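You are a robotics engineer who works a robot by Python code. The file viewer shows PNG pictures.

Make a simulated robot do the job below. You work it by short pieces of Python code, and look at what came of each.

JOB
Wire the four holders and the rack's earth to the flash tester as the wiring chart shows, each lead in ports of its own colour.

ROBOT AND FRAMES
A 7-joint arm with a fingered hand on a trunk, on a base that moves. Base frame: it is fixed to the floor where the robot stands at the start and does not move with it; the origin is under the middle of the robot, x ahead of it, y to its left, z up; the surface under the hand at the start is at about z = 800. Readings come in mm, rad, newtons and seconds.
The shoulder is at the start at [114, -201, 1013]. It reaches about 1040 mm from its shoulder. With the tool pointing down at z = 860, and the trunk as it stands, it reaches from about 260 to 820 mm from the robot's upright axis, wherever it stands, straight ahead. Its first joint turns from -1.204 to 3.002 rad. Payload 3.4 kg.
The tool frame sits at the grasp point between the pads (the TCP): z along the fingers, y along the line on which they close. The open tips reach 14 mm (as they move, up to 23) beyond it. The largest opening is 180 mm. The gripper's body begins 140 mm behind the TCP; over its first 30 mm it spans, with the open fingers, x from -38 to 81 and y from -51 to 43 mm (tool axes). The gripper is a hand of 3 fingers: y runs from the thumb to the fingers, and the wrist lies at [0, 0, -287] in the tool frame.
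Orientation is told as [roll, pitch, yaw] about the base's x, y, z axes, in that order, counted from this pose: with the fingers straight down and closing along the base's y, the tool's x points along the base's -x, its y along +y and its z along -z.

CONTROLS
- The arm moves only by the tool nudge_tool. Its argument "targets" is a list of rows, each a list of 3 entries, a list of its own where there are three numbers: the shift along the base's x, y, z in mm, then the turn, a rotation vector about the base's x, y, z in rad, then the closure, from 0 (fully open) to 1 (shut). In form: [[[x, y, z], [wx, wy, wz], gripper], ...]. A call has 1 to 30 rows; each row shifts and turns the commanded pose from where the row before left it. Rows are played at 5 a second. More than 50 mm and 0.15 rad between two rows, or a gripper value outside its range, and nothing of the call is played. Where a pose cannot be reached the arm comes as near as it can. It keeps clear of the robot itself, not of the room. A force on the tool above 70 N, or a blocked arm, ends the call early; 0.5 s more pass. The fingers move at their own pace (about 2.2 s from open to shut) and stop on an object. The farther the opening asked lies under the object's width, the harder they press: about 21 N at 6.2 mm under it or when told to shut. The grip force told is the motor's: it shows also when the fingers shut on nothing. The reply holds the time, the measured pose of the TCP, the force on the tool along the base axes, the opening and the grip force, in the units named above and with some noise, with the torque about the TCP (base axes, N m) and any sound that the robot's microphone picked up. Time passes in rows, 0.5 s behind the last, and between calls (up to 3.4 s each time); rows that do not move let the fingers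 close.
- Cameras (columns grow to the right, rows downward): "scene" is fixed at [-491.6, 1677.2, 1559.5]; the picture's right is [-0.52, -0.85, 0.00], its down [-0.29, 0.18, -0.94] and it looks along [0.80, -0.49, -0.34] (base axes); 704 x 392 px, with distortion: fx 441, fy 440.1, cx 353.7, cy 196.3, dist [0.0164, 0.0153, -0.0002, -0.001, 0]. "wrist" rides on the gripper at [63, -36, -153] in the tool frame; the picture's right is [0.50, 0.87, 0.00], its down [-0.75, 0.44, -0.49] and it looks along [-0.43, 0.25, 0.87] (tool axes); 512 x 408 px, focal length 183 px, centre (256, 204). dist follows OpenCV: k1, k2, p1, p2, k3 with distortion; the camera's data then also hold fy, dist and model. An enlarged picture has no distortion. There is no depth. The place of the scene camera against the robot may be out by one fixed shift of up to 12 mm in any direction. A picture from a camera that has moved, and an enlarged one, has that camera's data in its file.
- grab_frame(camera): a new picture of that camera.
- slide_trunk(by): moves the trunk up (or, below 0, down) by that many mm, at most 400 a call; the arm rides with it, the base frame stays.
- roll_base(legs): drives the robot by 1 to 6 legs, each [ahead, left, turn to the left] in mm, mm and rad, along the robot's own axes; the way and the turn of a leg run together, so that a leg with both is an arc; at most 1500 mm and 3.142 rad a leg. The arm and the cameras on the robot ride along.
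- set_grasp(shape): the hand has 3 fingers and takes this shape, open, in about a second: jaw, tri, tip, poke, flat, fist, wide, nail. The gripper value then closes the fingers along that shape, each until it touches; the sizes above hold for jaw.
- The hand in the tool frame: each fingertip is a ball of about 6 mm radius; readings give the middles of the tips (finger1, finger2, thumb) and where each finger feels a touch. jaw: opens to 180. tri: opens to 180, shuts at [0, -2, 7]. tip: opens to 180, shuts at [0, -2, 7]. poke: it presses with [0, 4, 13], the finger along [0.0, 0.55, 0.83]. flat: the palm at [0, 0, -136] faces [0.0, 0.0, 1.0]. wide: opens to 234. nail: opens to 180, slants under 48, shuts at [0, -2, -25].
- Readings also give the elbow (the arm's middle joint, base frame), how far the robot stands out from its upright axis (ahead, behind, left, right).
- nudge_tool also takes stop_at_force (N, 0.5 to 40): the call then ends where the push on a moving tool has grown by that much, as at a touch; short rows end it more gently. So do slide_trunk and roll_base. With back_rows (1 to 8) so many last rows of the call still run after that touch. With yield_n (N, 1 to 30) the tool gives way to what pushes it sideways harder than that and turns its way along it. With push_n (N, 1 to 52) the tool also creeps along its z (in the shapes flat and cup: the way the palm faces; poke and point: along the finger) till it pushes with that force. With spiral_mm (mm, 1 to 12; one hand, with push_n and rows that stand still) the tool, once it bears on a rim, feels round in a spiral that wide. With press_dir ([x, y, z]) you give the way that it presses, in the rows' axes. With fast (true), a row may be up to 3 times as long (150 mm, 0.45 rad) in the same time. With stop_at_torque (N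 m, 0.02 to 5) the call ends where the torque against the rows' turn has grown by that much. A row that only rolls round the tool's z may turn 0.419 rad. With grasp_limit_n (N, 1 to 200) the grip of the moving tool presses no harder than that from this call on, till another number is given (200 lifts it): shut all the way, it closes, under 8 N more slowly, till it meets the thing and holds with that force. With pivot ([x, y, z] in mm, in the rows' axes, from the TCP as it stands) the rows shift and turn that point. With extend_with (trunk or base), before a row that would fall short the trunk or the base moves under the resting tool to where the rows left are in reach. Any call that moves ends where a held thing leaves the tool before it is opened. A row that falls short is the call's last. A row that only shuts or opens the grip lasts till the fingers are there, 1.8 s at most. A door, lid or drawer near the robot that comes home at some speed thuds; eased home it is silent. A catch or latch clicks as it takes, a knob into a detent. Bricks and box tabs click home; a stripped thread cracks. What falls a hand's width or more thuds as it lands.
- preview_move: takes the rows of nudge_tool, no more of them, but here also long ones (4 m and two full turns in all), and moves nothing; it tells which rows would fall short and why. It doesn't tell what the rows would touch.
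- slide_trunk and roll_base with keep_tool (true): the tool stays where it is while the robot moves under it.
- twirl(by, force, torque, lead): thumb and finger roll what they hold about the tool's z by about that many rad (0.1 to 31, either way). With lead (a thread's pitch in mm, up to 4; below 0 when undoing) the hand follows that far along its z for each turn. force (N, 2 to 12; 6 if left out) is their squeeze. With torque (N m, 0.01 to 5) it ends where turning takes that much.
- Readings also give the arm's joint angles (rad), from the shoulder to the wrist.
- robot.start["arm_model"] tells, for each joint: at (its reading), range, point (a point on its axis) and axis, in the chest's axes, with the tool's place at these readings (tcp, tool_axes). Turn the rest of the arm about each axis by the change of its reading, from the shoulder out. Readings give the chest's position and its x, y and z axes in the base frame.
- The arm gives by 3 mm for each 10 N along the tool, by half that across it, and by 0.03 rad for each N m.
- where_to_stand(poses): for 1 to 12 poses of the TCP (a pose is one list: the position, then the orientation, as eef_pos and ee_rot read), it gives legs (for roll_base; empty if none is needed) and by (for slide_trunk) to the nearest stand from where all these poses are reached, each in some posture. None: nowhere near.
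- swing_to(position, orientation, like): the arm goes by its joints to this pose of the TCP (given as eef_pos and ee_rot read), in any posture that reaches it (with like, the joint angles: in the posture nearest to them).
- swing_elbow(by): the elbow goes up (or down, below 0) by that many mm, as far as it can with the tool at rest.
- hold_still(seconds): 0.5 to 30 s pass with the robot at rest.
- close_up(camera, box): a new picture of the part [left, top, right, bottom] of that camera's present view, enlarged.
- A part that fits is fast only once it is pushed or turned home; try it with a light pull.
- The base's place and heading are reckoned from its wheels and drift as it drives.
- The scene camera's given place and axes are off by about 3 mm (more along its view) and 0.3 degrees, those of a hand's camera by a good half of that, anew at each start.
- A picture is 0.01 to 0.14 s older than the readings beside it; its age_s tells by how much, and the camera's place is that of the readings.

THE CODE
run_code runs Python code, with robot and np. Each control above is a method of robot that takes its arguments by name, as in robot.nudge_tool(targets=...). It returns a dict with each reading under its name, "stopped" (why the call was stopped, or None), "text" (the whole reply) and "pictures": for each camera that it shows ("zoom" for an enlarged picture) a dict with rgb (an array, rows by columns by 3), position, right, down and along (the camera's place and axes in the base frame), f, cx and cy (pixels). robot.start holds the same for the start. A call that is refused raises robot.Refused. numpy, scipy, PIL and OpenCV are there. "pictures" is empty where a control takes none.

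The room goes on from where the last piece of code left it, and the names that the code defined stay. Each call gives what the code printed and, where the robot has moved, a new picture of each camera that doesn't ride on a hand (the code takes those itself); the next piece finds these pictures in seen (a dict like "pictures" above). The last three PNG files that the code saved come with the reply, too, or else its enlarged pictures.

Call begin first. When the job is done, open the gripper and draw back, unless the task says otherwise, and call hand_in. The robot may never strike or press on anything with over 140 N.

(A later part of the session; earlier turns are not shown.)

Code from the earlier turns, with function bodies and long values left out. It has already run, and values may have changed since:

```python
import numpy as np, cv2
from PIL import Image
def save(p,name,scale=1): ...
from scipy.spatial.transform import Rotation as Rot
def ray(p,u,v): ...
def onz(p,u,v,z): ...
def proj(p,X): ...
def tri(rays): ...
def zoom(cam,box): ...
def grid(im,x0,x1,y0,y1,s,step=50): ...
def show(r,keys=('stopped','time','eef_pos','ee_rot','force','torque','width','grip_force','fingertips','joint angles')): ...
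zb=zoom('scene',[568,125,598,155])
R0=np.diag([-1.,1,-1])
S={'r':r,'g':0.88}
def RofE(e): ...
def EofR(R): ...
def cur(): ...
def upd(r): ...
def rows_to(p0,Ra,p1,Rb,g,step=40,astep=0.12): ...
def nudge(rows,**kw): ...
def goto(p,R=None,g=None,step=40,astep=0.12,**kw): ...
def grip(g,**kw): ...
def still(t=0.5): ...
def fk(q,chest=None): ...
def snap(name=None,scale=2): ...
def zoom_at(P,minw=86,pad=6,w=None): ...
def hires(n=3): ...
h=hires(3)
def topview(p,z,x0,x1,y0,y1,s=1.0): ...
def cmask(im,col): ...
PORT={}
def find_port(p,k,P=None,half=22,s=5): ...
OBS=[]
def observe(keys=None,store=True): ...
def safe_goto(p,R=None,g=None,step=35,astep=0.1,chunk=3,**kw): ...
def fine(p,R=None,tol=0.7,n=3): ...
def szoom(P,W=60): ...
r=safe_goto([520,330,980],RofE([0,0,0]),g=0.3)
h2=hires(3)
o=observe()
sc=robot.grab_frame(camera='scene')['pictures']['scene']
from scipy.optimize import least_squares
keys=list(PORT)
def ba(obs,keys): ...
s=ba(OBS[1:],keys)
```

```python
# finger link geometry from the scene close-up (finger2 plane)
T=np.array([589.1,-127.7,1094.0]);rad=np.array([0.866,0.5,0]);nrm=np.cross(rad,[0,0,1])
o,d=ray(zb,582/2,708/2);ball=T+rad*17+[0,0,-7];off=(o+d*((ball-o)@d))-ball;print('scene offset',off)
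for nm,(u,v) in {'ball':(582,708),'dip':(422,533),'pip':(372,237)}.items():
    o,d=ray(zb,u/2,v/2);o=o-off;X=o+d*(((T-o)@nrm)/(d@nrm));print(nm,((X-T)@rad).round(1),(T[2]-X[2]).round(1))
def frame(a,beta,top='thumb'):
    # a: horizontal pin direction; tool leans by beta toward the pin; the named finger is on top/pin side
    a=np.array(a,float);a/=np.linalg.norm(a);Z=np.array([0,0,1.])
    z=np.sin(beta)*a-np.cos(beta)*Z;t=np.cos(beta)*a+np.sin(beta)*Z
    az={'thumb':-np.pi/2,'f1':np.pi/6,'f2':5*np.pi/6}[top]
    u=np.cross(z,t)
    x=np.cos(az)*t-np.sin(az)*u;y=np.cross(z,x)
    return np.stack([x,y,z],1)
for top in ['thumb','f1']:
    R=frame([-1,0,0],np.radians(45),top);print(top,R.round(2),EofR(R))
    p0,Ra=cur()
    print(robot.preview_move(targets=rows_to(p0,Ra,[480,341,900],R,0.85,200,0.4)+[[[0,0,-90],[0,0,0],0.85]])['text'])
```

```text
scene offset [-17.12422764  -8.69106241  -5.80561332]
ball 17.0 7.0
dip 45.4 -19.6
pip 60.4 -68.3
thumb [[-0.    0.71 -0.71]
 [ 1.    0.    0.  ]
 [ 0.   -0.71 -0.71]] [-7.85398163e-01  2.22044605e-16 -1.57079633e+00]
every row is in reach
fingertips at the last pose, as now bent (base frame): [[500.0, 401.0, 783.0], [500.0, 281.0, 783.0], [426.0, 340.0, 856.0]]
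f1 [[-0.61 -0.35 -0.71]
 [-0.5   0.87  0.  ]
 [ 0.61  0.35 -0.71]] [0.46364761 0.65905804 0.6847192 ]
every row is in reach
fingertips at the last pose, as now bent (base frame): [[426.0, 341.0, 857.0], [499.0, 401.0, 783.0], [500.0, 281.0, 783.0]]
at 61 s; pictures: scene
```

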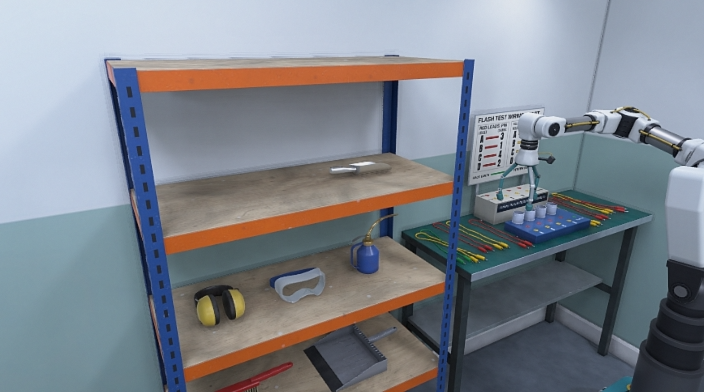

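```python
TH=np.arctan2(PORT['rYA'][0]-PORT['rYD'][0],PORT['rYA'][1]-PORT['rYD'][1]);print('bench yaw',TH)
def tobench(P):
    P=np.array(P,float);c,s_=np.cos(TH),np.sin(TH);Q=P.copy()
    dx=P[...,0]-600;dy=P[...,1]-100
    Q[...,0]=600+c*dx-s_*dy;Q[...,1]=100+s_*dx+c*dy;return Q
BOX={'table':([408,-450,760],[818,648,801]),'rack':([455,-70,801],[628,275,838]),'holders':([570,0,838],[622,258,886]),'tester':([670,-68,801],[792,272,902]),
'chart':([803,-115,801],[840,318,1260]),'backwall':([828,-3000,0],[2000,3000,3000]),'rwall':([-3000,-2000,0],[3000,-468,3000]),'shelf':([410,680,0],[840,1800,1600])}
def boxd(P,b):
    lo,hi=np.array(b[0]),np.array(b[1]);d=np.maximum(lo-P,P-hi)
    return np.linalg.norm(np.maximum(d,0),axis=-1)+np.minimum(d.max(-1),0)
def hand_spheres(g):
    r=6+90*(1-g);L=[]
    f=(r-17)/79
    chain=[(r,7),(45.4+f*50,-19.6-f*11),(60.4+f*20,-68.3-f*10),(35,-140)]
    for az in (np.pi/6,5*np.pi/6,-np.pi/2):
        for j in range(3):
            for t in np.linspace(0.34 if j==0 else 0,1,4):
                rr=chain[j][0]*(1-t)+chain[j+1][0]*t;zz=chain[j][1]*(1-t)+chain[j+1][1]*t
                L.append([rr*np.cos(az),rr*np.sin(az),zz,6.5+j,0])
    L+= [[0,0,-165,52,1],[0,0,-215,42,1],[0,0,-287,72,2],[68,-39,-160,26,3]]
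    return np.array(L)
NAMES=['finger','palm','wrist','camera','forearm','upperarm']
def clearance(p,R,g,pts=None):
    H=hand_spheres(g);P=H[:,:3]@R.T+p;rad=H[:,3];idx=H[:,4]
    if pts is not None:
        A=[pts[3]*(1-t)+pts[5]*t for t in np.linspace(0,1,7)]+[pts[1]*(1-t)+pts[3]*t for t in np.linspace(0,1,6)]
        P=np.vstack([P,A]);rad=np.r_[rad,[72,65,55,55,55,62,62],[65]*6];idx=np.r_[idx,[4]*7,[5]*6]
    Q=tobench(P);res={}
    for n,b in BOX.items():
        d=boxd(Q,b)-rad
        for j in range(6):
            if (idx==j).any():
                m=d[idx==j].min()
                if j not in res or m<res[j][0]: res[j]=(round(float(m),1),n)
    return {NAMES[j]:v for j,v in res.items()}
def armpts():
    r=S['r'];p,R,pts,_=fk(r['joint angles']);return pts+(np.array(r['eef_pos'])-p)
def clear_now():
    p,R=cur();return clearance(p,R,S['g'],armpts())
def safe_goto(p,R=None,g=None,step=35,astep=0.1,chunk=3,marg=8,fmarg=3,**kw):
    p0,Ra=cur()
    if R is None: R=Ra
    if g is not None: S['g']=g
    rows=rows_to(p0,Ra,p,R,S['g'],step,astep)
    n=len(rows);w=np.array(rows[0][1]);dp=np.array(rows[0][0])
    c0=clearance(p0,Ra,S['g'])
    for i in range(1,n+1):
        c=clearance(p0+dp*i,Rot.from_rotvec(w*i).as_matrix()@Ra,S['g'])
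        for k,v in c.items():
            if v[0]<min(fmarg if k=='finger' else marg,c0[k][0]-0.5): print('PLAN hits',i,n,c);return None
    pv=robot.preview_move(targets=rows_to(p0,Ra,p,R,S['g'],200,0.4))
    if 'every row is in reach' not in pv['text']:
        print('PREVIEW',pv['text']); return None
    i=0;prev=clear_now()
    while i<n:
        m=min(prev['forearm'][0],prev['upperarm'][0])
        k=1 if m<60 else (chunk if m<150 else 2*chunk)
        r=nudge(rows[i:i+k],**kw);i+=k
        if r['stopped'] or 'leant' in r['text']: print(r['text']); return None
        c=clear_now();m2=min(c['forearm'][0],c['upperarm'][0])
        if m2<20 and m2<m and i<n: print('arm near',c); return None
        prev=c
    return r
def find_plugs(p,col,x0,x1,y0,y1,z=807,s=5,draw=None):
    im=topview(p,z,x0,x1,y0,y1,s);m=cmask(im,col).astype(np.uint8)
    m=cv2.morphologyEx(m,cv2.MORPH_CLOSE,np.ones((3,3),np.uint8))
    k=int(10*s)|1;op=cv2.morphologyEx(m,cv2.MORPH_OPEN,cv2.getStructuringElement(cv2.MORPH_ELLIPSE,(k,k)))
    n,lab,st,cen=cv2.connectedComponentsWithStats(op);out=[]
    for i in range(1,n):
        if not 250<st[i,4]/s/s<700: continue
        vv,uu=np.nonzero(lab==i);XY=np.stack([x1-vv/s,y1-uu/s],1);c=XY.mean(0)
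        a=np.linalg.svd(XY-c,full_matrices=False)[2][0]
        def samp(q):
            u=np.clip(((y1-q[:,1])*s).round().astype(int),0,m.shape[1]-1);v=np.clip(((x1-q[:,0])*s).round().astype(int),0,m.shape[0]-1);return m[v,u].mean()
        tt=np.arange(19,26,0.5)[:,None]
        if samp(c+a*tt)>samp(c-a*tt): a=-a
        out.append((np.r_[c,z],np.r_[a,0]))
    return out,im
def draw_plugs(im,pl,x0,x1,y0,y1,s):
    im=im.copy()
    for c,a in pl:
        n=np.array([-a[1],a[0],0]);q=np.array([c+a*15+n*6,c+a*15-n*6,c-a*15-n*6,c-a*15+n*6,c+a*15+n*6,c+a*15,c+a*29])
        cv2.polylines(im,[np.stack([(y1-q[:,1])*s,(x1-q[:,0])*s],1).round().astype(np.int32)],False,(255,255,255),1)
    return im
for col in 'RYG':
    for c,a in find_plugs(h2,col,430,600,280,660)[0]: print(col,c.round(1),a.round(3))
print(clear_now())
Rp=frame([-1,0,0],np.radians(42),'thumb')
r=safe_goto([480,341,900],Rp,g=0.865);show(S['r']);print(clear_now(),S['r']['elbow'])
w=snap('a.png')
```

```text
bench yaw 0.024375543529109388
R [531.3 499.8 807. ] [-1.     0.007  0.   ]
R [530.5 467.9 807. ] [-1.     0.014  0.   ]
R [478.7 338.7 807. ] [-1.    0.01  0.  ]
R [478.3 306.8 807. ] [-1.     0.012  0.   ]
Y [517.5 397.  807. ] [-1.    -0.027  0.   ]
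Y [516.8 428.9 807. ] [-1.    -0.028  0.   ]
Y [493.1 583.1 807. ] [-0.999  0.048  0.   ]
Y [490.5 552.7 807. ] [-0.978 -0.206  0.   ]
G [515.  633.6 807. ] [-0.998 -0.055  0.   ]
G [506.1 601.2 807. ] [-0.998  0.065  0.   ]
{'finger': (104.0, 'holders'), 'palm': (219.9, 'holders'), 'wrist': (219.0, 'chart'), 'camera': (255.7, 'holders'), 'forearm': (230.5, 'chart'), 'upperarm': (356.9, 'holders')}
{'stopped': None, 'time': 67.4, 'eef_pos': [480.4, 341.3, 903.6], 'ee_rot': [-0.734, 0.004, -1.568], 'force': [-0.4, -0.6, -0.6], 'torque': [-0.01, 0.01, -0.01], 'width': 24.2, 'grip_force': 0.1, 'fingertips': [[15.3, 9.0, 6.8], [-15.8, 8.8, 6.4], [-0.1, -18.6, 7.0]], 'joint angles': [1.703, -0.045, -1.691, 0.895, 2.285, -1.922, 1.019]}
{'finger': (53.3, 'holders'), 'palm': (110.8, 'holders'), 'wrist': (66.5, 'chart'), 'camera': (196.1, 'holders'), 'forearm': (77.0, 'chart'), 'upperarm': (276.4, 'holders')} [388.9, 112.7, 1181.5]
at 67 s; pictures: scene, a.png
```

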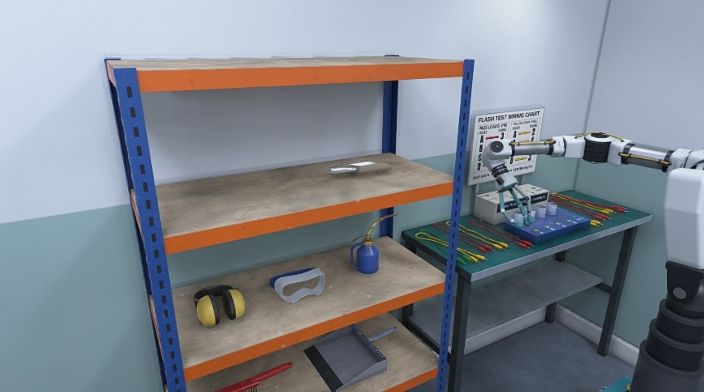

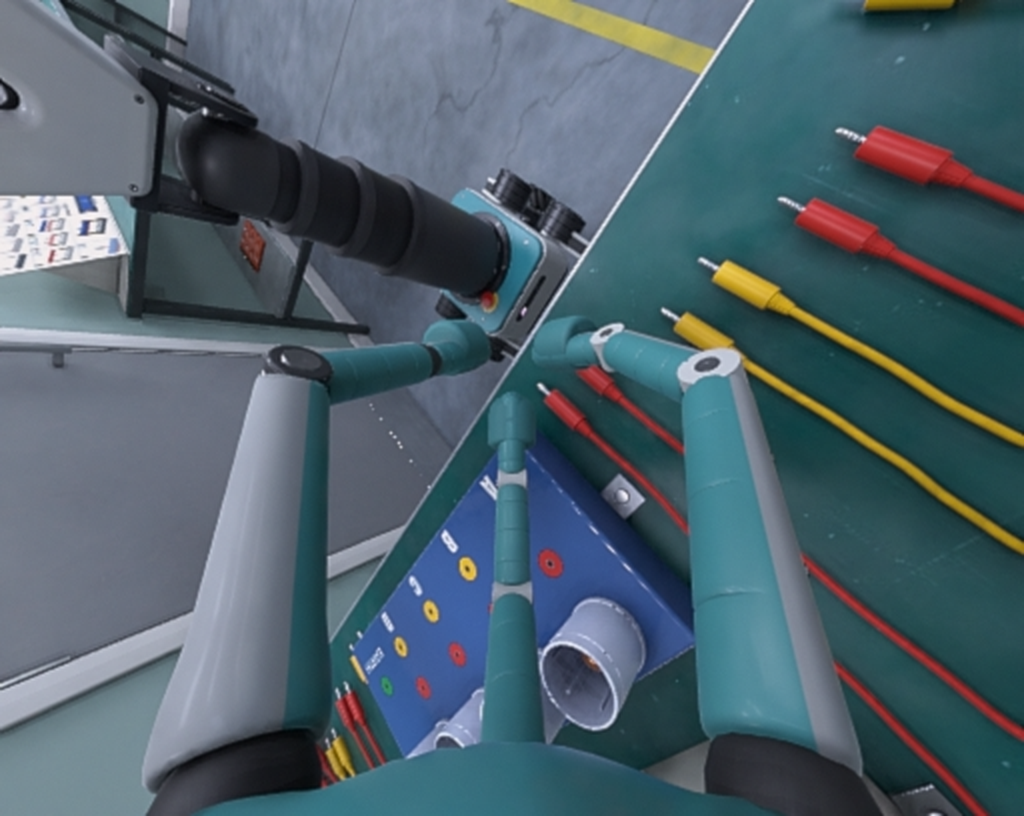

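```python
c=np.array([478.7,338.7,807]);a=np.array([-1,0.01,0])
Rp=frame(a,np.radians(42),'thumb')
FL=np.array([0,6.9,7.0])
Pg=c-a*8-Rp@FL
print(Pg,clearance(Pg,Rp,0.865))
r=safe_goto(Pg+[0,0,22],Rp); fine(Pg+[0,0,22],Rp); still(0.5); show(S['r']);print(clear_now())
z=zoom_at(c+np.array([[45,45,0],[-45,-45,0],[45,-45,0],[-45,45,0]]))
pl,im=find_plugs(z,'R',430,530,280,380,s=8);print(pl)
Image.fromarray(grid(draw_plugs(im,pl+[(c,a)],430,530,280,380,8),430,530,280,380,8,10)).save('b.png');save(z,'a.png',1.5)
```

```text
[486.25623714 338.62443763 816.81901496] {'finger': (1.6, 'table'), 'palm': (43.7, 'holders'), 'wrist': (60.1, 'chart'), 'camera': (134.8, 'table')}
{'stopped': None, 'time': 70.7, 'eef_pos': [487.0, 337.3, 839.2], 'ee_rot': [-0.732, 0.004, -1.577], 'force': [-0.9, -0.4, 0.9], 'torque': [-0.06, 0.01, -0.03], 'width': 24.2, 'grip_force': 0.1, 'fingertips': [[15.3, 9.0, 6.8], [-15.8, 8.8, 6.4], [-0.1, -18.6, 7.0]], 'joint angles': [1.621, -0.084, -1.744, 0.803, 2.227, -1.873, 0.934]}
{'finger': (11.8, 'rack'), 'palm': (56.8, 'holders'), 'wrist': (59.3, 'chart'), 'camera': (150.0, 'holders'), 'forearm': (70.7, 'chart'), 'upperarm': (245.7, 'rack')}
[]
at 71 s; pictures: scene, b.png, a.png
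```

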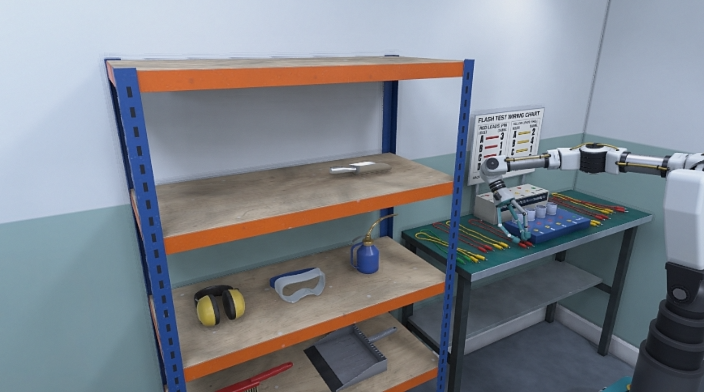

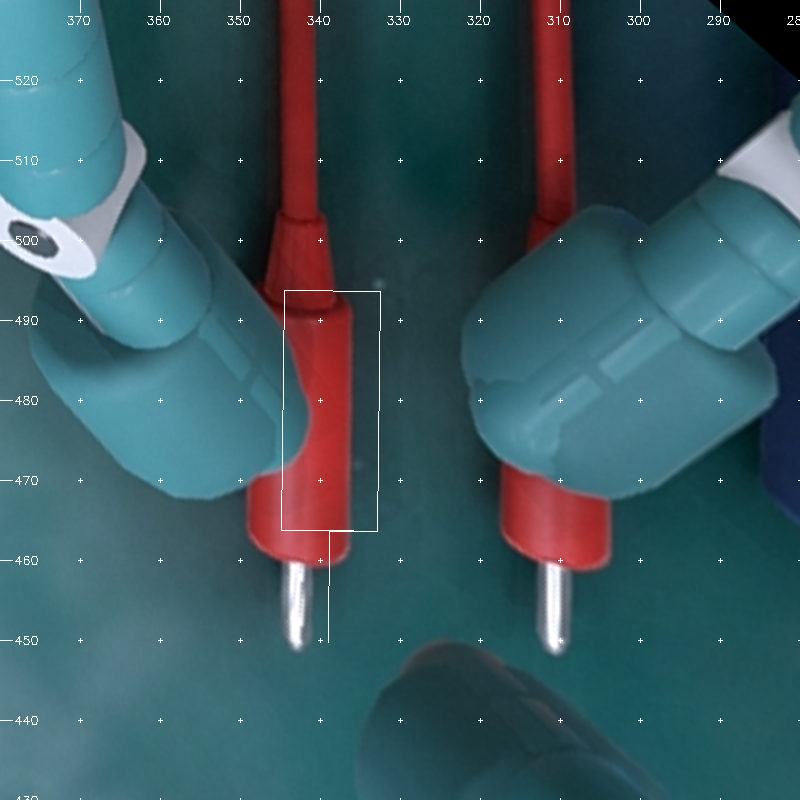

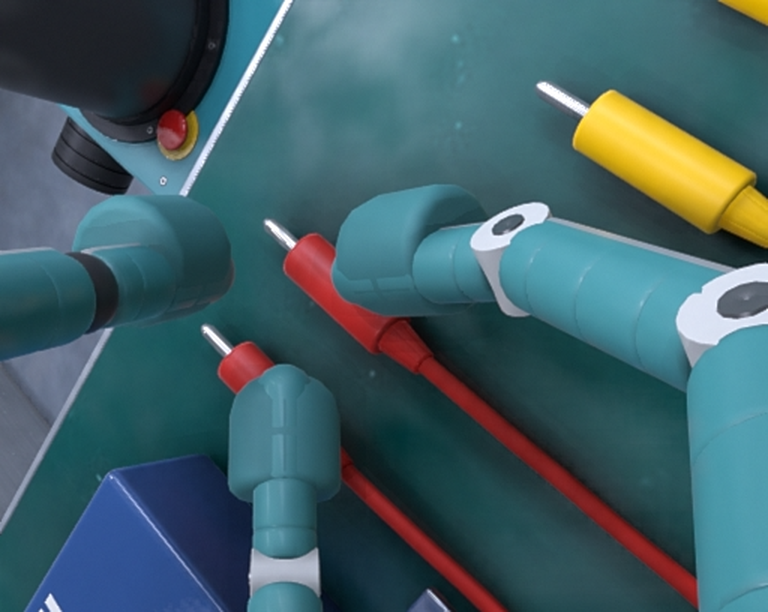

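```python
def pnp(o,w):
    # correction (shift, rotation about camera) that makes this view agree with the PORT map
    c=np.array(w['position'])
    def res(d):
        Rd=Rot.from_rotvec(d[3:]).as_matrix();out=[]
        for k,(X,_) in o.items():
            v=X-c;v=Rd@v/np.linalg.norm(v);out+=list(np.cross(PORT[k]-c-d[:3],v)/0.1)
        return np.r_[out,d[:3]/4,d[3:]/0.006]
    s=least_squares(res,np.zeros(6),x_scale=[1,1,1,.003,.003,.003]);return s.x,np.sqrt(np.mean(s.fun**2))
o=observe();print({k:(v[0]-PORT[k]).round(1).tolist() for k,v in o.items()})
w=snap();print(pnp(o,w))
def overlay_tips(z,scale=2,tips=None,offs=np.zeros(3)):
    p,R=cur();im=cv2.resize(np.ascontiguousarray(z['rgb']).astype(np.uint8),None,fx=scale,fy=scale,interpolation=cv2.INTER_CUBIC)
    if tips is None: tips=np.array(S['r']['fingertips'])
    for t in tips:
        X=p+R@(t+offs);d=X-z['position'];d/=np.linalg.norm(d);e1=np.cross(d,[0,0,1]);e1/=np.linalg.norm(e1);e2=np.cross(d,e1)
        for th in np.linspace(0,2*np.pi,40):
            uv=proj(z,X+6*(np.cos(th)*e1+np.sin(th)*e2))*scale-0.5;cv2.circle(im,tuple(int(round(x)) for x in uv),1,(255,255,0),-1)
    return im
z=zoom('wrist',[213,150,299,218])
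rr=18.1;tips=np.array([[rr*.866,rr*.5,7],[-rr*.866,rr*.5,7],[0,-rr,7]])
Image.fromarray(overlay_tips(z,2.5,tips)).save('a.png')
p,R=cur();print(R.T@(z['position']-p),R.T@z['right'],R.T@z['down'],R.T@z['along'])
print(S['r']['text'])
```

```text
{'rRD': [1.4, 4.3, 0.0], 'rYC': [1.4, 4.1, 0.0], 'rRC': [1.5, 4.3, 0.0], 'rYB': [1.5, 4.2, 0.0], 'rRB': [1.6, 4.2, 0.0], 'rYA': [1.6, 4.2, 0.0]}
(array([-2.26103429e+00, -4.30964556e+00, -2.42139035e-01, -7.00777626e-04,
       -2.08223584e-03,  1.56607323e-03]), np.float64(0.27899535124253627))
[  63.42801526  -34.72881664 -153.57632036] [4.98093965e-01 8.67071449e-01 3.79526001e-04] [-0.75467383  0.43380772 -0.49212041] [-0.42693542  0.24480775  0.87045613]
time: 70.7
eef_pos: [487.0, 337.3, 839.2]
ee_rot: [-0.732, 0.004, -1.577]
force: [-0.9, -0.4, 0.9]
mean force: [0.6, -0.12, -0.1]
torque: [-0.06, 0.01, -0.03]
width: 24.2
grip_force: 0.1
shape: jaw
fingertips: [[15.3, 9.0, 6.8], [-15.8, 8.8, 6.4], [-0.1, -18.6, 7.0]]
joint angles: [1.621, -0.084, -1.744, 0.803, 2.227, -1.873, 0.934]
elbow: [385.2, 125.1, 1143.0]
trunk travel left (down, up): [-275.0, 267.0]
robot x, y, heading: [-39.8, 262.9, -0.007]
stands out: [783.0, 274.0, 261.0, 266.0]
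chest position: [-8.5, 261.9, 1168.7]
chest axes: [[0.9949, -0.0029, -0.1012], [0.003, 1.0, 0.0014], [0.1012, -0.0017, 0.9949]]
stops so far: 1
at 71 s; pictures: a.png
```

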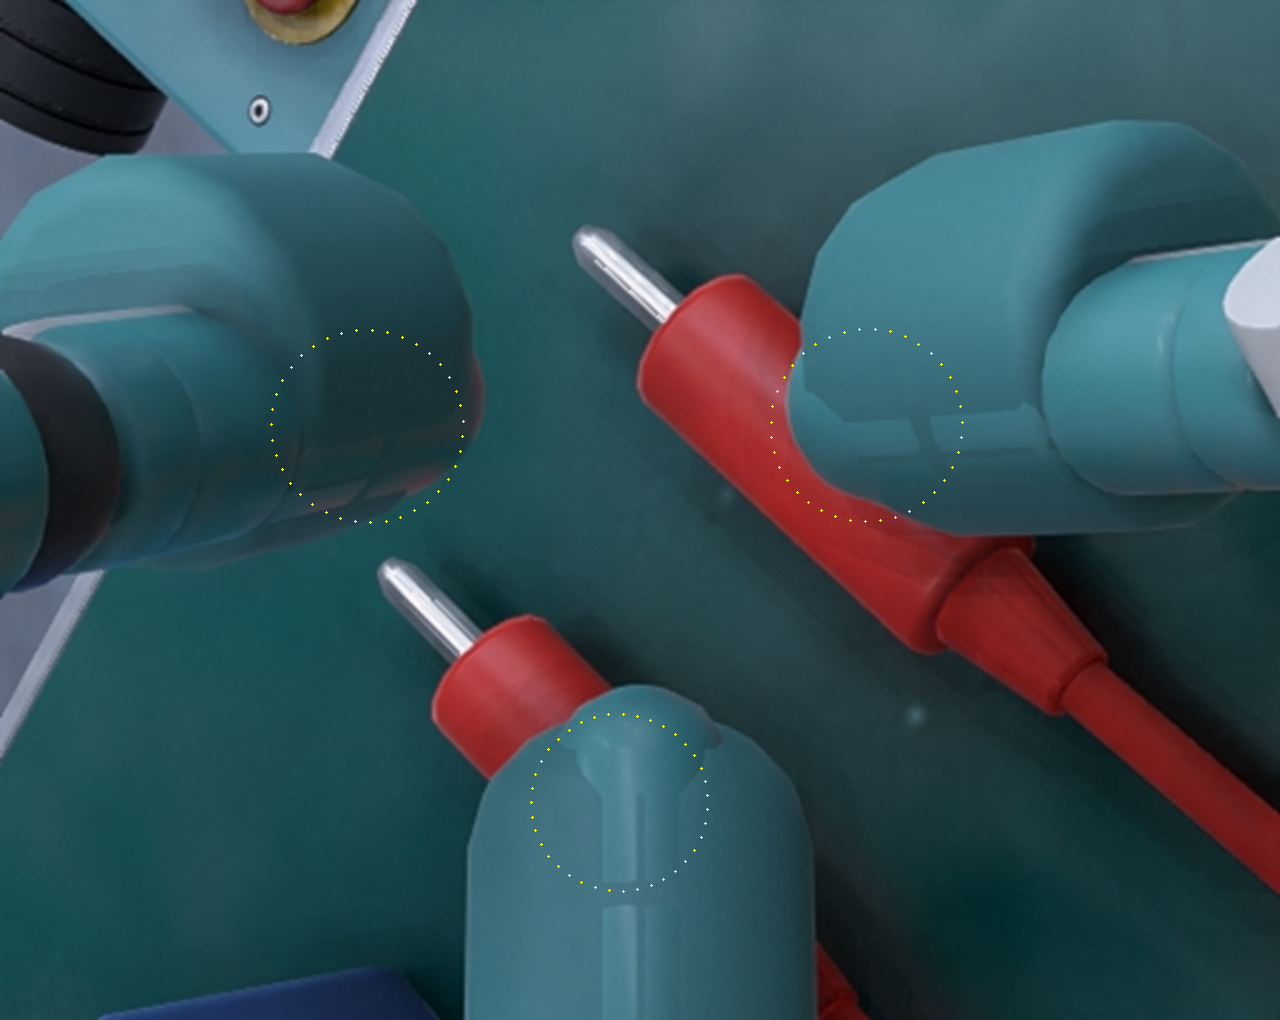

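```python
A=[];B=[];C=[]
for i in range(6):
    r=still(0.5);w=snap();p,R=cur()
    A.append(p);B.append(w['position']);C.append(R.T@(w['position']-p))
    print(p,np.round(r['ee_rot'],4),w['position'],w['along'],C[-1].round(1),r['fingertips'])
```

```text
[487.  337.3 839.2] [-0.732  0.004 -1.577] [564.1 399.7 976.9] [-0.4023 -0.4212 -0.8128] [  63.4  -34.8 -153.5] [[15.3, 9.0, 6.8], [-15.8, 8.8, 6.4], [-0.1, -18.6, 7.0]]
[487.  337.3 839.2] [-0.732  0.004 -1.577] [564.1 399.7 977. ] [-0.4023 -0.4212 -0.8128] [  63.4  -34.9 -153.6] [[15.3, 9.0, 6.8], [-15.8, 8.8, 6.4], [-0.1, -18.6, 7.0]]
[487.  337.3 839.2] [-0.732  0.004 -1.577] [564.1 399.7 977. ] [-0.4023 -0.4212 -0.8128] [  63.4  -34.9 -153.6] [[15.3, 9.0, 6.8], [-15.8, 8.8, 6.4], [-0.1, -18.6, 7.0]]
[487.  337.3 839.2] [-0.732  0.004 -1.577] [564.2 399.7 977. ] [-0.4023 -0.4212 -0.8128] [  63.4  -34.8 -153.7] [[15.3, 9.0, 6.8], [-15.8, 8.8, 6.4], [-0.1, -18.6, 7.0]]
[487.  337.3 839.2] [-0.732  0.004 -1.577] [564.2 399.7 977. ] [-0.4023 -0.4212 -0.8128] [  63.4  -34.8 -153.7] [[15.3, 9.0, 6.8], [-15.8, 8.8, 6.4], [-0.1, -18.6, 7.0]]
[487.  337.3 839.2] [-0.732  0.004 -1.577] [564.2 399.7 977. ] [-0.4023 -0.4212 -0.8128] [  63.4  -34.8 -153.7] [[15.3, 9.0, 6.8], [-15.8, 8.8, 6.4], [-0.1, -18.6, 7.0]]
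at 74 s; pictures: scene
```

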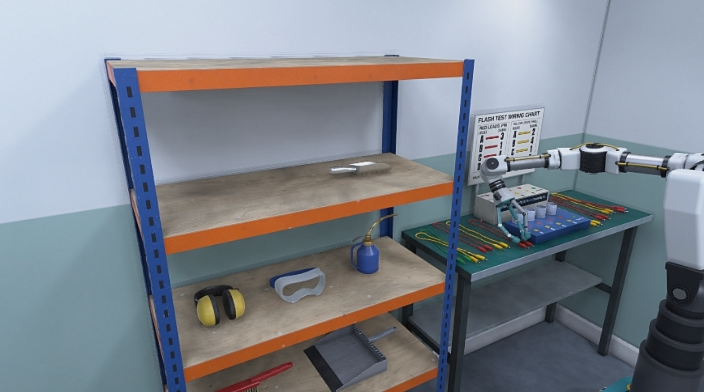

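```python
def Rcam(w): return np.stack([w['right'],w['down'],w['along']],1)
Cs=[R_.T@(c_['position']-p_) for c_,_,(p_,R_) in OBS];print(np.round(Cs,1))
RCT=Rot.from_matrix([R_.T@Rcam(c_) for c_,_,(p_,R_) in OBS]).mean().as_matrix();print(RCT.T.round(4))
w=snap();p,R=cur()
XC=Rcam(w).T@(p+R@(np.array([0,0,7.])+[1.96,0.26,0.89])-w['position']);print('tips centre in cam',XC)
CPOS=np.array([0,0,7.])-RCT@XC;print(CPOS)
DC=CPOS-np.mean(Cs,0);print(DC)
def fixcam(w):
    w=dict(w);Rt=Rcam(w)@RCT.T
    w['position']=np.array(w['position'],float)+Rt@DC;w['R']=Rt;w['tcp']=w['position']-Rt@CPOS;return w
def zoom(cam,box):
    z=robot.close_up(camera=cam,box=[int(b) for b in box])['pictures']['zoom']
    return fixcam(z) if cam=='wrist' else z
def snap(name=None,scale=2):
    p=fixcam(robot.grab_frame(camera='wrist')['pictures']['wrist'])
    if name: save(p,name,scale)
    return p
for k in PORT: PORT[k]=PORT[k]+R0@DC
w=snap();print(w['tcp'],p)
z=zoom_at(c+np.array([[45,45,0],[-45,-45,0],[45,-45,0],[-45,45,0]]))
ZT=800.5
im=topview(z,ZT+6,430,530,280,380,8)
Image.fromarray(grid(im,430,530,280,380,8,10)).save('b.png')
print(R0@DC)
```

```text
[[  61.7  -33.8 -152.5]
 [  62.   -35.5 -152.3]
 [  60.6  -37.1 -152.1]
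 [  60.6  -35.9 -153.9]
 [  63.4  -34.7 -153.6]]
[[ 5.006e-01  8.657e-01 -6.000e-04]
 [-7.532e-01  4.352e-01 -4.933e-01]
 [-4.268e-01  2.473e-01  8.699e-01]]
tips centre in cam [-1.68209547e-01 -1.79014607e+01  1.75439035e+02]
[  61.4736224   -35.45640533 -154.44095774]
[-0.21187078 -0.04283821 -1.57669396]
[487.63906528 339.03095135 839.59039819] [487.  337.3 839.2]
[ 0.21187078 -0.04283821  1.57669396]
at 74 s; pictures: b.png
```

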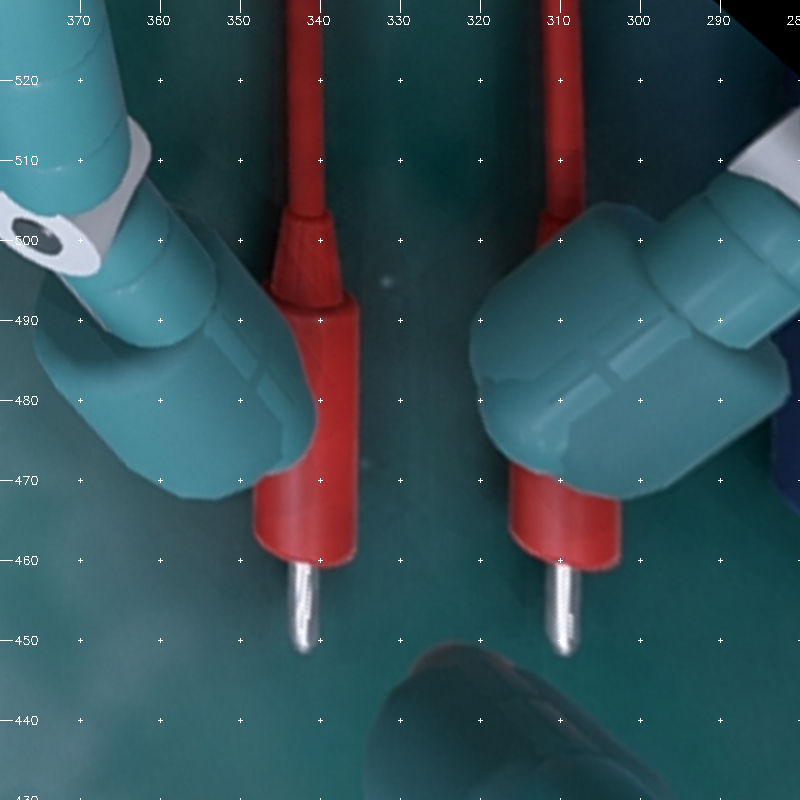

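```python
def rel(dp,w=(0,0,0),step=30,astep=0.1,g=None,**kw):
    if g is not None: S['g']=g
    dp=np.array(dp,float);w=np.array(w,float)
    n=int(max(1,np.ceil(np.linalg.norm(dp)/step),np.ceil(np.linalg.norm(w)/astep)))
    return nudge([[(dp/n).tolist(),(w/n).tolist(),float(S['g'])]]*n,**kw)
def vgoto(P,R=None,n=2,tol=0.4,**kw):
    for i in range(n):
        w=snap();dp=np.array(P)-w['tcp'];dw=np.zeros(3) if R is None else Rot.from_matrix(R@w['R'].T).as_rotvec()
        if np.linalg.norm(dp)<tol and np.linalg.norm(dw)<0.005: break
        r=rel(dp,dw,**kw)
        if r['stopped']: break
    return snap()
c=np.array([477.7,342.0,806.5]);a=np.array([-1,0.01,0])
Pg=c-a*8-Rp@FL
w=vgoto(Pg+[0,0,14],Rp);print(w['tcp']-Pg)
r=rel([0,0,-16],step=1.5,stop_at_force=2.5);print(r['text'])
w=snap();print(w['tcp']-Pg)
z=zoom('wrist',[203,140,309,225]);save(z,'a.png',2)
save(szoom(c,40),'b.png',1.5)
```

```text
[ 0.24711435 -0.1011483  13.14949457]
STOPPED: stopped in row 11: the force on the tool changed by as much as was asked; the commanded pose now lies on the row's line, as far along as the tool got
time: 77.8
eef_pos: [483.5, 340.4, 818.5]
ee_rot: [-0.725, -0.001, -1.586]
force: [-0.1, 0.2, 3.4]
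torque: [0.04, 0.01, 0.02]
width: 24.3
grip_force: 0.1
shape: jaw
fingertips: [[15.8, 8.7, 6.9], [-15.4, 8.0, 7.2], [-0.1, -18.6, 7.0]]
touch: [[14.1, 10.7, 14.3], [-12.7, 10.8, 14.3], -]
joint angles: [1.59, -0.091, -1.744, 0.799, 2.201, -1.848, 0.934]
elbow: [387.6, 127.0, 1128.6]
joints allow a turn about the tool's z of: [2.269, -4.014]
trunk travel left (down, up): [-274.0, 268.0]
robot x, y, heading: [-39.8, 262.9, -0.007]
stands out: [779.0, 274.0, 261.0, 267.0]
chest position: [-9.0, 261.9, 1168.7]
chest axes: [[0.9949, -0.0028, -0.1007], [0.003, 1.0, 0.0014], [0.1007, -0.0017, 0.9949]]
stops so far: 1
stopped in row 11: the force on the tool changed by as much as was asked; the commanded pose now lies on the row's line, as far along as the tool got
[-0.12279452  0.16804829  2.23127612]
at 78 s; pictures: scene, a.png, b.png
```

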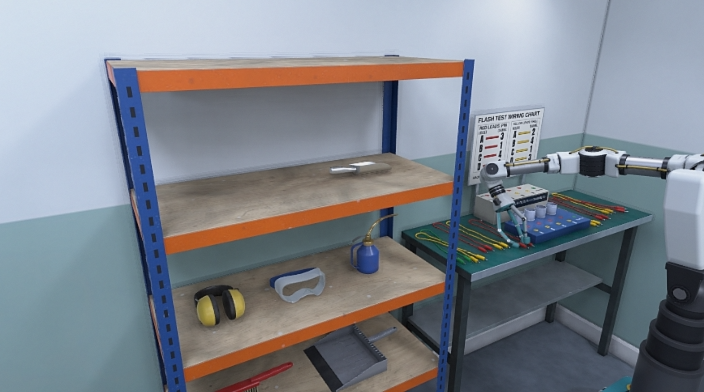

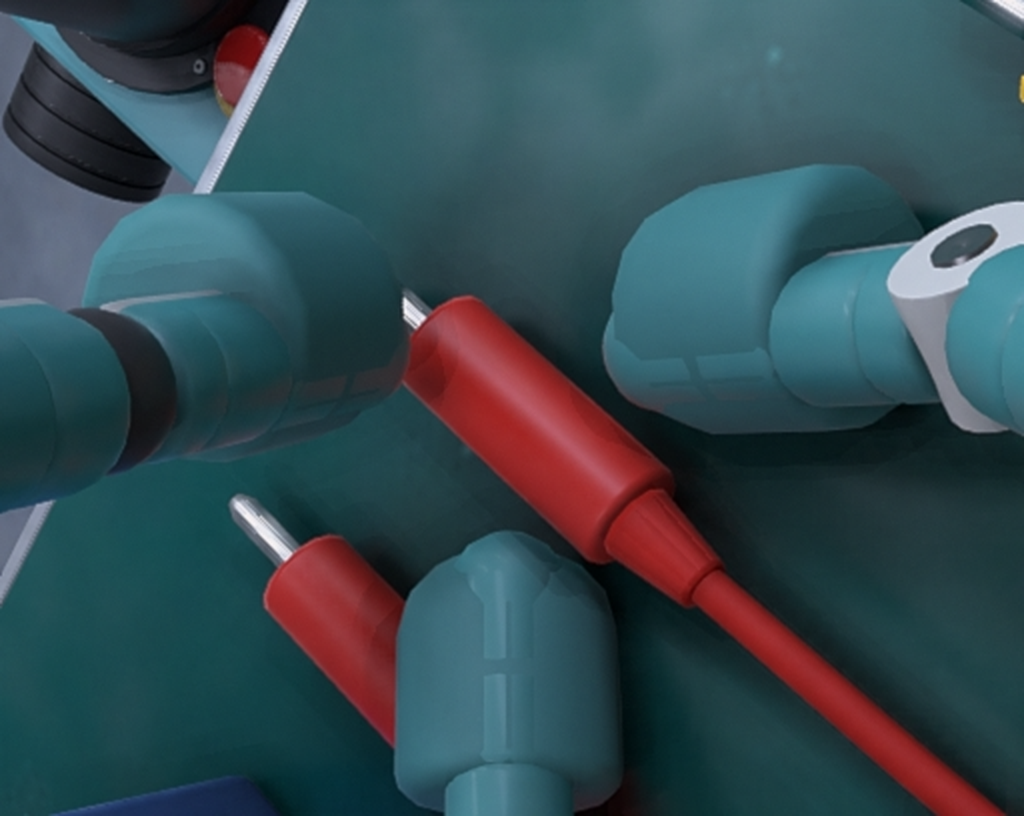

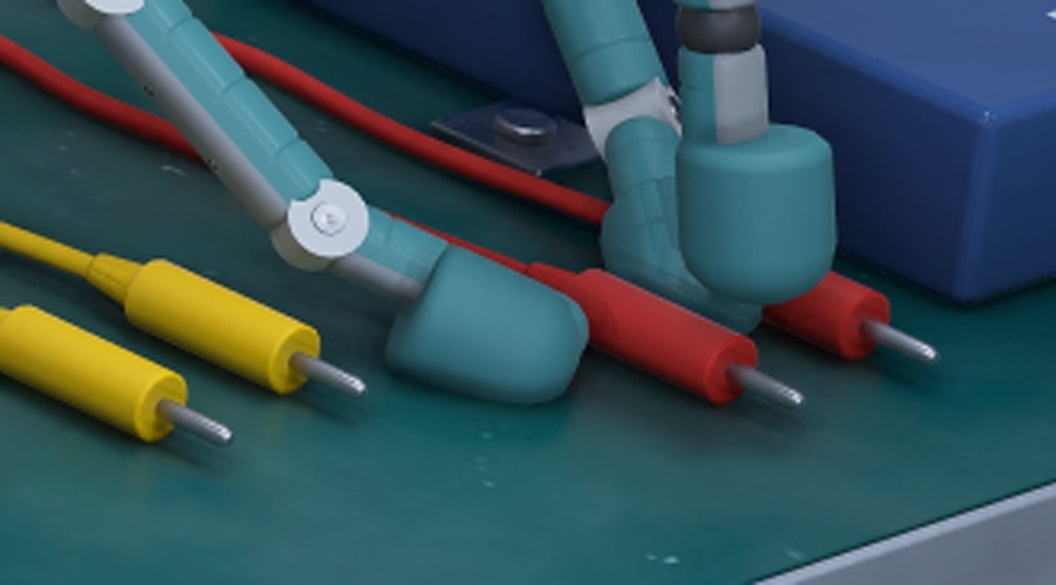

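```python
def brief(r=None):
    r=r or S['r'];L=r['text'].split('\n')
    print(' | '.join(l for l in L if not l.startswith(('shape','joint','elbow','trunk','robot x','stands','chest','stops so'))))
S['g']=1.0
r=upd(robot.nudge_tool(targets=[[[0,0,0],[0,0,0],1.0],[[0,0,0],[0,0,0],1.0]],grasp_limit_n=10));brief()
z=zoom('wrist',[203,140,309,225]);a1=z['rgb'];s1=szoom(c,40)['rgb']
r=rel([0,0,20],step=5);brief()
z=zoom('wrist',[203,140,309,225]);a2=z['rgb'];s2=szoom(c+[0,0,10],40)['rgb']
Image.fromarray(np.hstack([a1,a2])).resize((1536,612),Image.LANCZOS).save('a.png')
Image.fromarray(np.hstack([s1,s2])).save('b.png')
```

```text
time: 79.7 | eef_pos: [483.8, 340.5, 818.6] | ee_rot: [-0.725, -0.001, -1.586] | force: [-0.7, -0.2, 2.7] | mean force: [0.07, 0.17, 2.03] | torque: [0.04, 0.04, 0.02] | width: 6.6 | grip_force: 9.7 | fingertips: [[8.1, 1.8, 7.1], [-8.8, 2.0, 5.9], [-0.3, -3.4, 5.1]] | touch: [[5.3, 2.6, 8.8], [-4.7, 3.0, 10.3], -]
time: 81.0 | eef_pos: [484.3, 339.8, 837.6] | ee_rot: [-0.725, -0.001, -1.586] | force: [0.6, 0.3, 0.2] | torque: [0.0, 0.03, 0.01] | width: 5.7 | grip_force: 10.0 | fingertips: [[8.1, 1.8, 7.1], [-8.3, 1.8, 5.7], [-0.3, -3.4, 5.1]] | touch: [[5.0, 2.8, 10.3], [-5.3, 3.6, 10.0], -]
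at 81 s; pictures: scene, a.png, b.png
```

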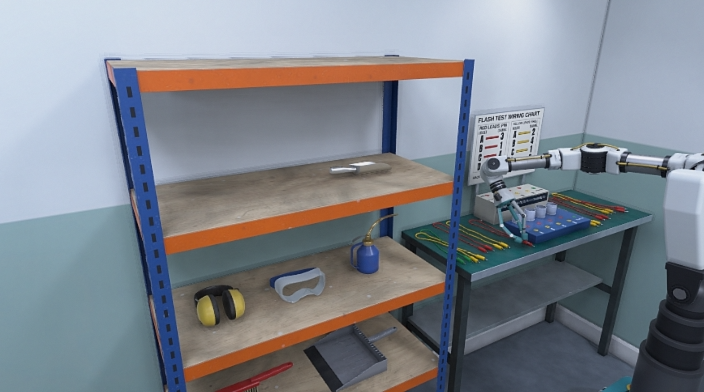

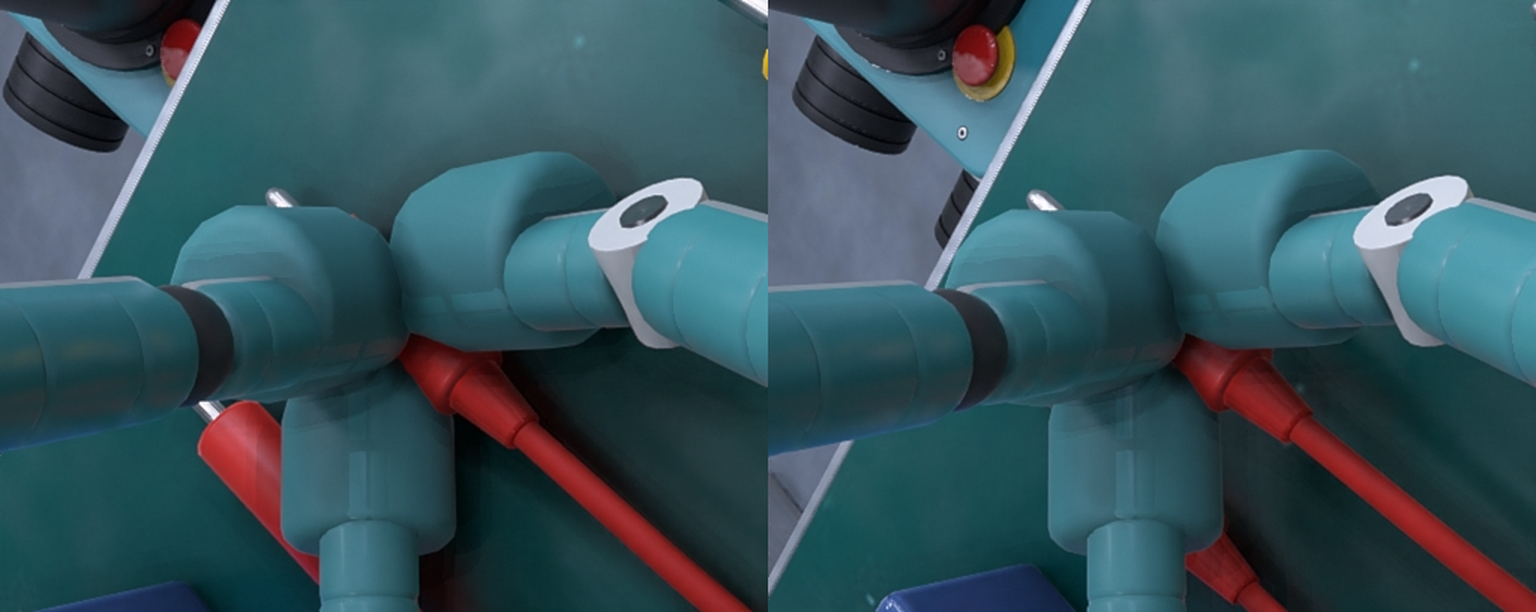

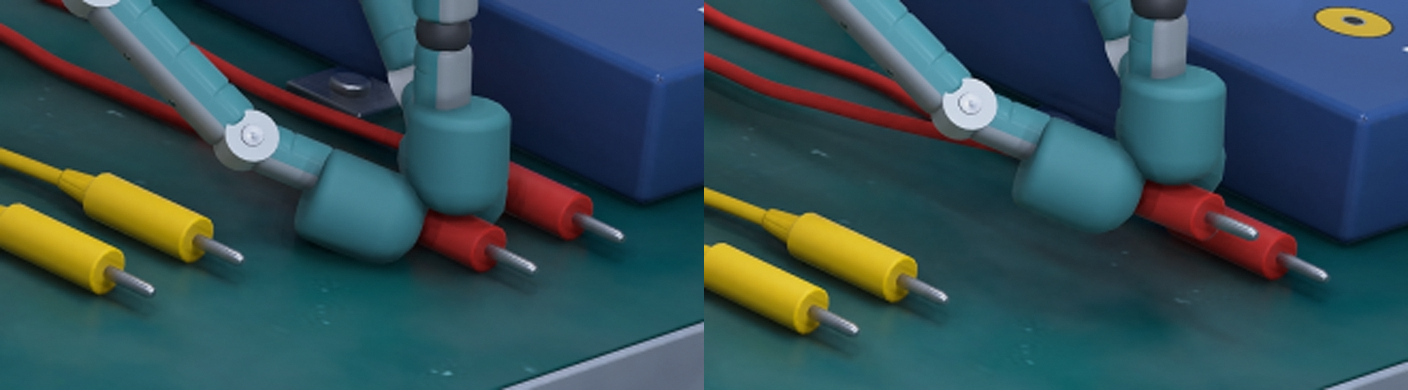

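```python
def two(P=None,W=40):
    if P is None: P=cur()[0]
    return zoom('wrist',[203,140,309,225])['rgb'],szoom(P,W)['rgb']
def panel(L,name='a.png'):
    top=np.hstack([cv2.resize(np.ascontiguousarray(x[0]),(512,408)) for x in L])
    bot=np.hstack([np.ascontiguousarray(x[1][:,96:608]) for x in L])
    Image.fromarray(np.vstack([top,bot]).astype(np.uint8)).save(name)
r=rel([0,0,-22],step=2,stop_at_force=2);brief()
r=rel([0,0,0.7]);r=grip(0.865);brief()
print(snap()['tcp']-Pg)
L=[two(c)]
r=grip(0.905);r=rel([0,0,-5],step=0.7,stop_at_force=1.5);brief();print(snap()['tcp']-Pg)
r=grip(0.925);brief()
r=rel([0,0,-3],step=0.7,stop_at_force=1.5);brief();print(snap()['tcp']-Pg)
L.append(two(c))
S['g']=1.0
r=upd(robot.nudge_tool(targets=[[[0,0,0],[0,0,0],1.0],[[0,0,0],[0,0,0],1.0]],grasp_limit_n=10));brief()
L.append(two(c))
panel(L)
```

```text
STOPPED: stopped in row 11: the force on the tool changed by as much as was asked; the commanded pose now lies on the row's line, as far along as the tool got
time: 83.8 | eef_pos: [484.5, 340.5, 819.2] | ee_rot: [-0.725, -0.001, -1.586] | force: [-0.6, -0.6, 1.0] | torque: [-0.04, 0.0, 0.03] | width: 5.6 | grip_force: 9.7 | fingertips: [[8.5, 1.0, 7.1], [-7.6, 1.4, 5.4], [-0.3, -3.4, 5.1]] | touch: [[5.5, 1.8, 10.3], [-4.7, 3.0, 9.5], -] | stopped in row 11: the force on the tool changed by as much as was asked; the commanded pose now lies on the row's line, as far along as the tool got
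time: 85.7 | eef_pos: [486.0, 340.4, 820.2] | ee_rot: [-0.725, -0.001, -1.586] | force: [0.3, -0.1, 1.1] | mean force: [-0.22, 0.05, 0.21] | torque: [-0.03, -0.01, 0.04] | width: 24.6 | grip_force: 0.1 | fingertips: [[16.2, 9.1, 8.4], [-15.8, 10.2, 7.1], [0.3, -18.4, 6.7]]
[ 0.5302063  -1.04595958  4.80626038]
STOPPED: stopped in row 6: the force on the tool changed by as much as was asked; the commanded pose now lies on the row's line, as far along as the tool got
time: 88.8 | eef_pos: [485.1, 341.1, 818.6] | ee_rot: [-0.725, -0.001, -1.586] | force: [0.3, 0.1, 2.2] | torque: [-0.04, -0.01, 0.0] | width: 18.2 | grip_force: 0.2 | fingertips: [[12.7, 6.4, 6.6], [-12.9, 6.7, 6.9], [-0.2, -15.6, 6.9]] | touch: [[11.0, 10.3, 14.6], [-11.0, 9.2, 14.0], -] | stopped in row 6: the force on the tool changed by as much as was asked; the commanded pose now lies on the row's line, as far along as the tool got
[0.44268675 1.4036254  2.19051052]
time: 89.8 | eef_pos: [484.2, 341.0, 817.4] | ee_rot: [-0.725, -0.001, -1.586] | force: [-0.6, -0.2, 2.0] | mean force: [-0.1, -0.26, 0.87] | torque: [0.01, 0.03, 0.03] | width: 13.5 | grip_force: 0.0 | fingertips: [[12.5, 7.5, 8.1], [-11.8, 6.8, 7.9], [0.7, -12.7, 7.0]] | touch: [[9.0, 10.3, 14.4], [-9.0, 8.9, 14.4], -]
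STOPPED: stopped in row 5: the force on the tool changed by as much as was asked; the commanded pose now lies on the row's line, as far along as the tool got
time: 91.4 | eef_pos: [484.5, 341.4, 817.1] | ee_rot: [-0.725, -0.001, -1.586] | force: [1.1, 0.0, 3.3] | torque: [-0.02, 0.04, 0.03] | width: 14.2 | grip_force: 0.0 | fingertips: [[12.5, 7.5, 8.1], [-11.8, 6.8, 7.9], [0.7, -12.7, 7.0]] | touch: [[9.6, 9.4, 13.4], [-9.1, 8.9, 13.1], -] | stopped in row 5: the force on the tool changed by as much as was asked; the commanded pose now lies on the row's line, as far along as the tool got
[1.02929921 0.92046188 2.23588081]
time: 93.1 | eef_pos: [484.3, 341.1, 817.7] | ee_rot: [-0.725, -0.001, -1.586] | force: [-0.6, -0.2, 3.2] | mean force: [0.14, 0.01, 2.01] | torque: [-0.03, 0.05, 0.03] | width: 7.6 | grip_force: 6.2 | fingertips: [[7.5, 2.6, 6.6], [-8.1, 3.1, 5.9], [0.2, -3.7, 5.5]] | touch: [[3.5, 2.6, 6.8], [-6.0, 3.7, 9.9], [1.0, -0.8, 7.6]]
at 93 s; pictures: scene, a.png
```

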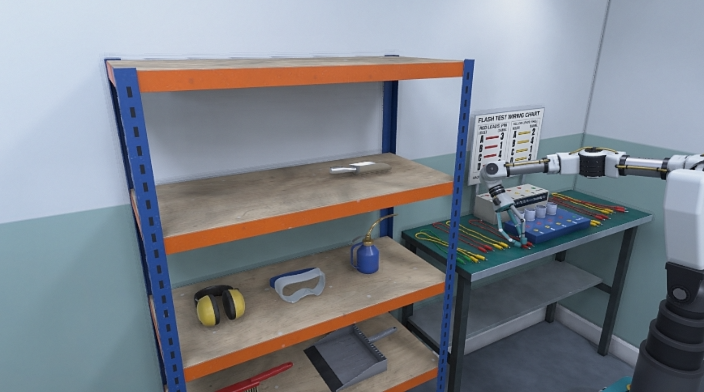

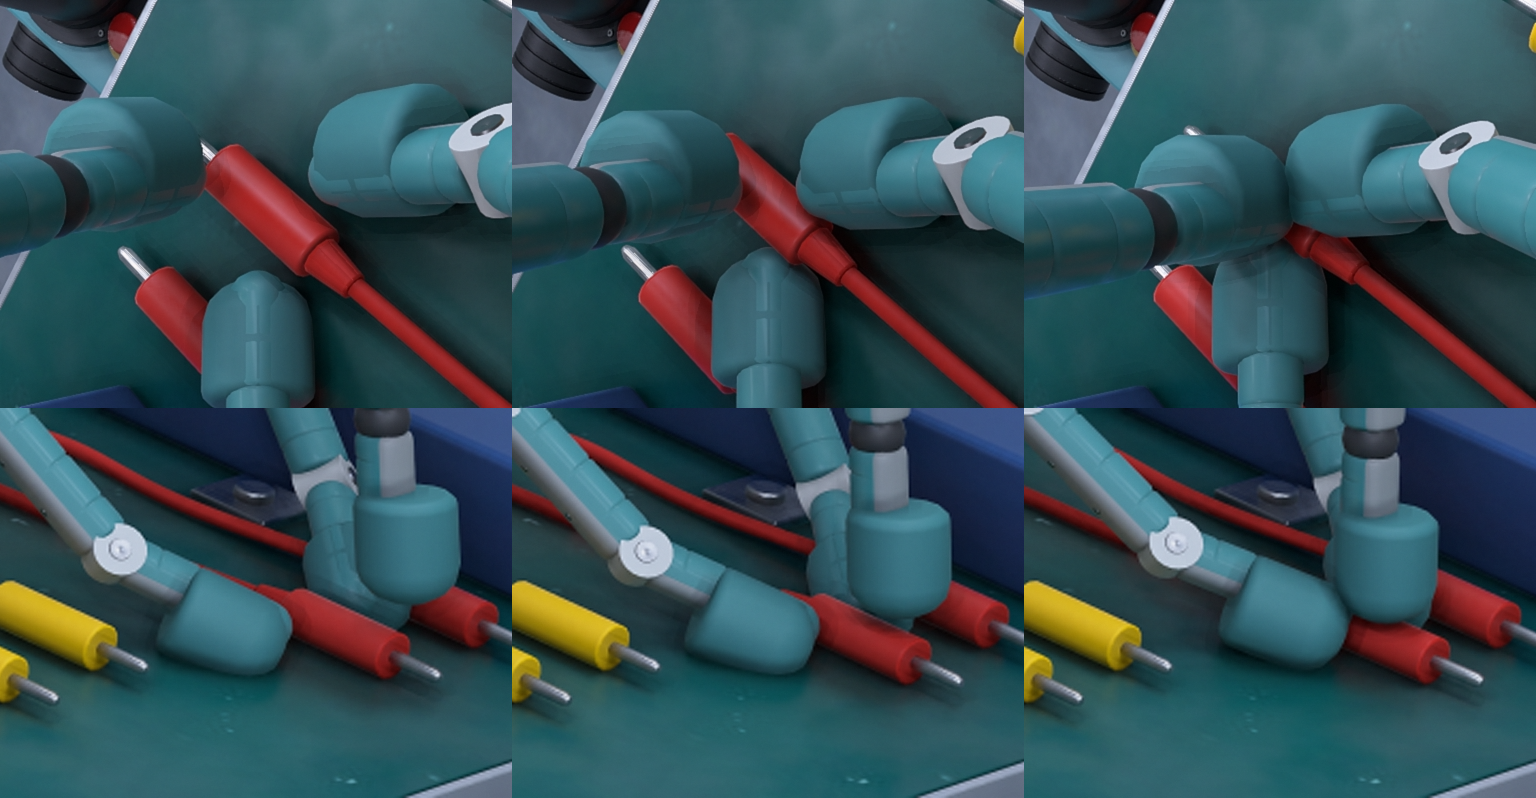

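```python
r=grip(0.865);r=rel([0,0,25]);still(0.5)
ZT=801.3
def look_plug(c,col,half=45,name='b.png',s=8,marks=()):
    z=zoom_at(np.array(c)+np.array([[half,half,0],[-half,-half,0],[half,-half,0],[-half,half,0]]))
    box=(c[0]-half,c[0]+half,c[1]-half,c[1]+half)
    pl,im=find_plugs(z,col,*box,z=c[2],s=s)
    if name: Image.fromarray(grid(draw_plugs(im,list(pl)+list(marks),*box,s),*box,s,10)).save(name)
    return pl
c[2]=ZT+6
print(look_plug(c,'R'))
```

```text
[(array([472.86882813, 340.82419425, 807.3       ]), array([-0.99995992,  0.00895353,  0.        ]))]
at 96 s; pictures: scene, b.png
```

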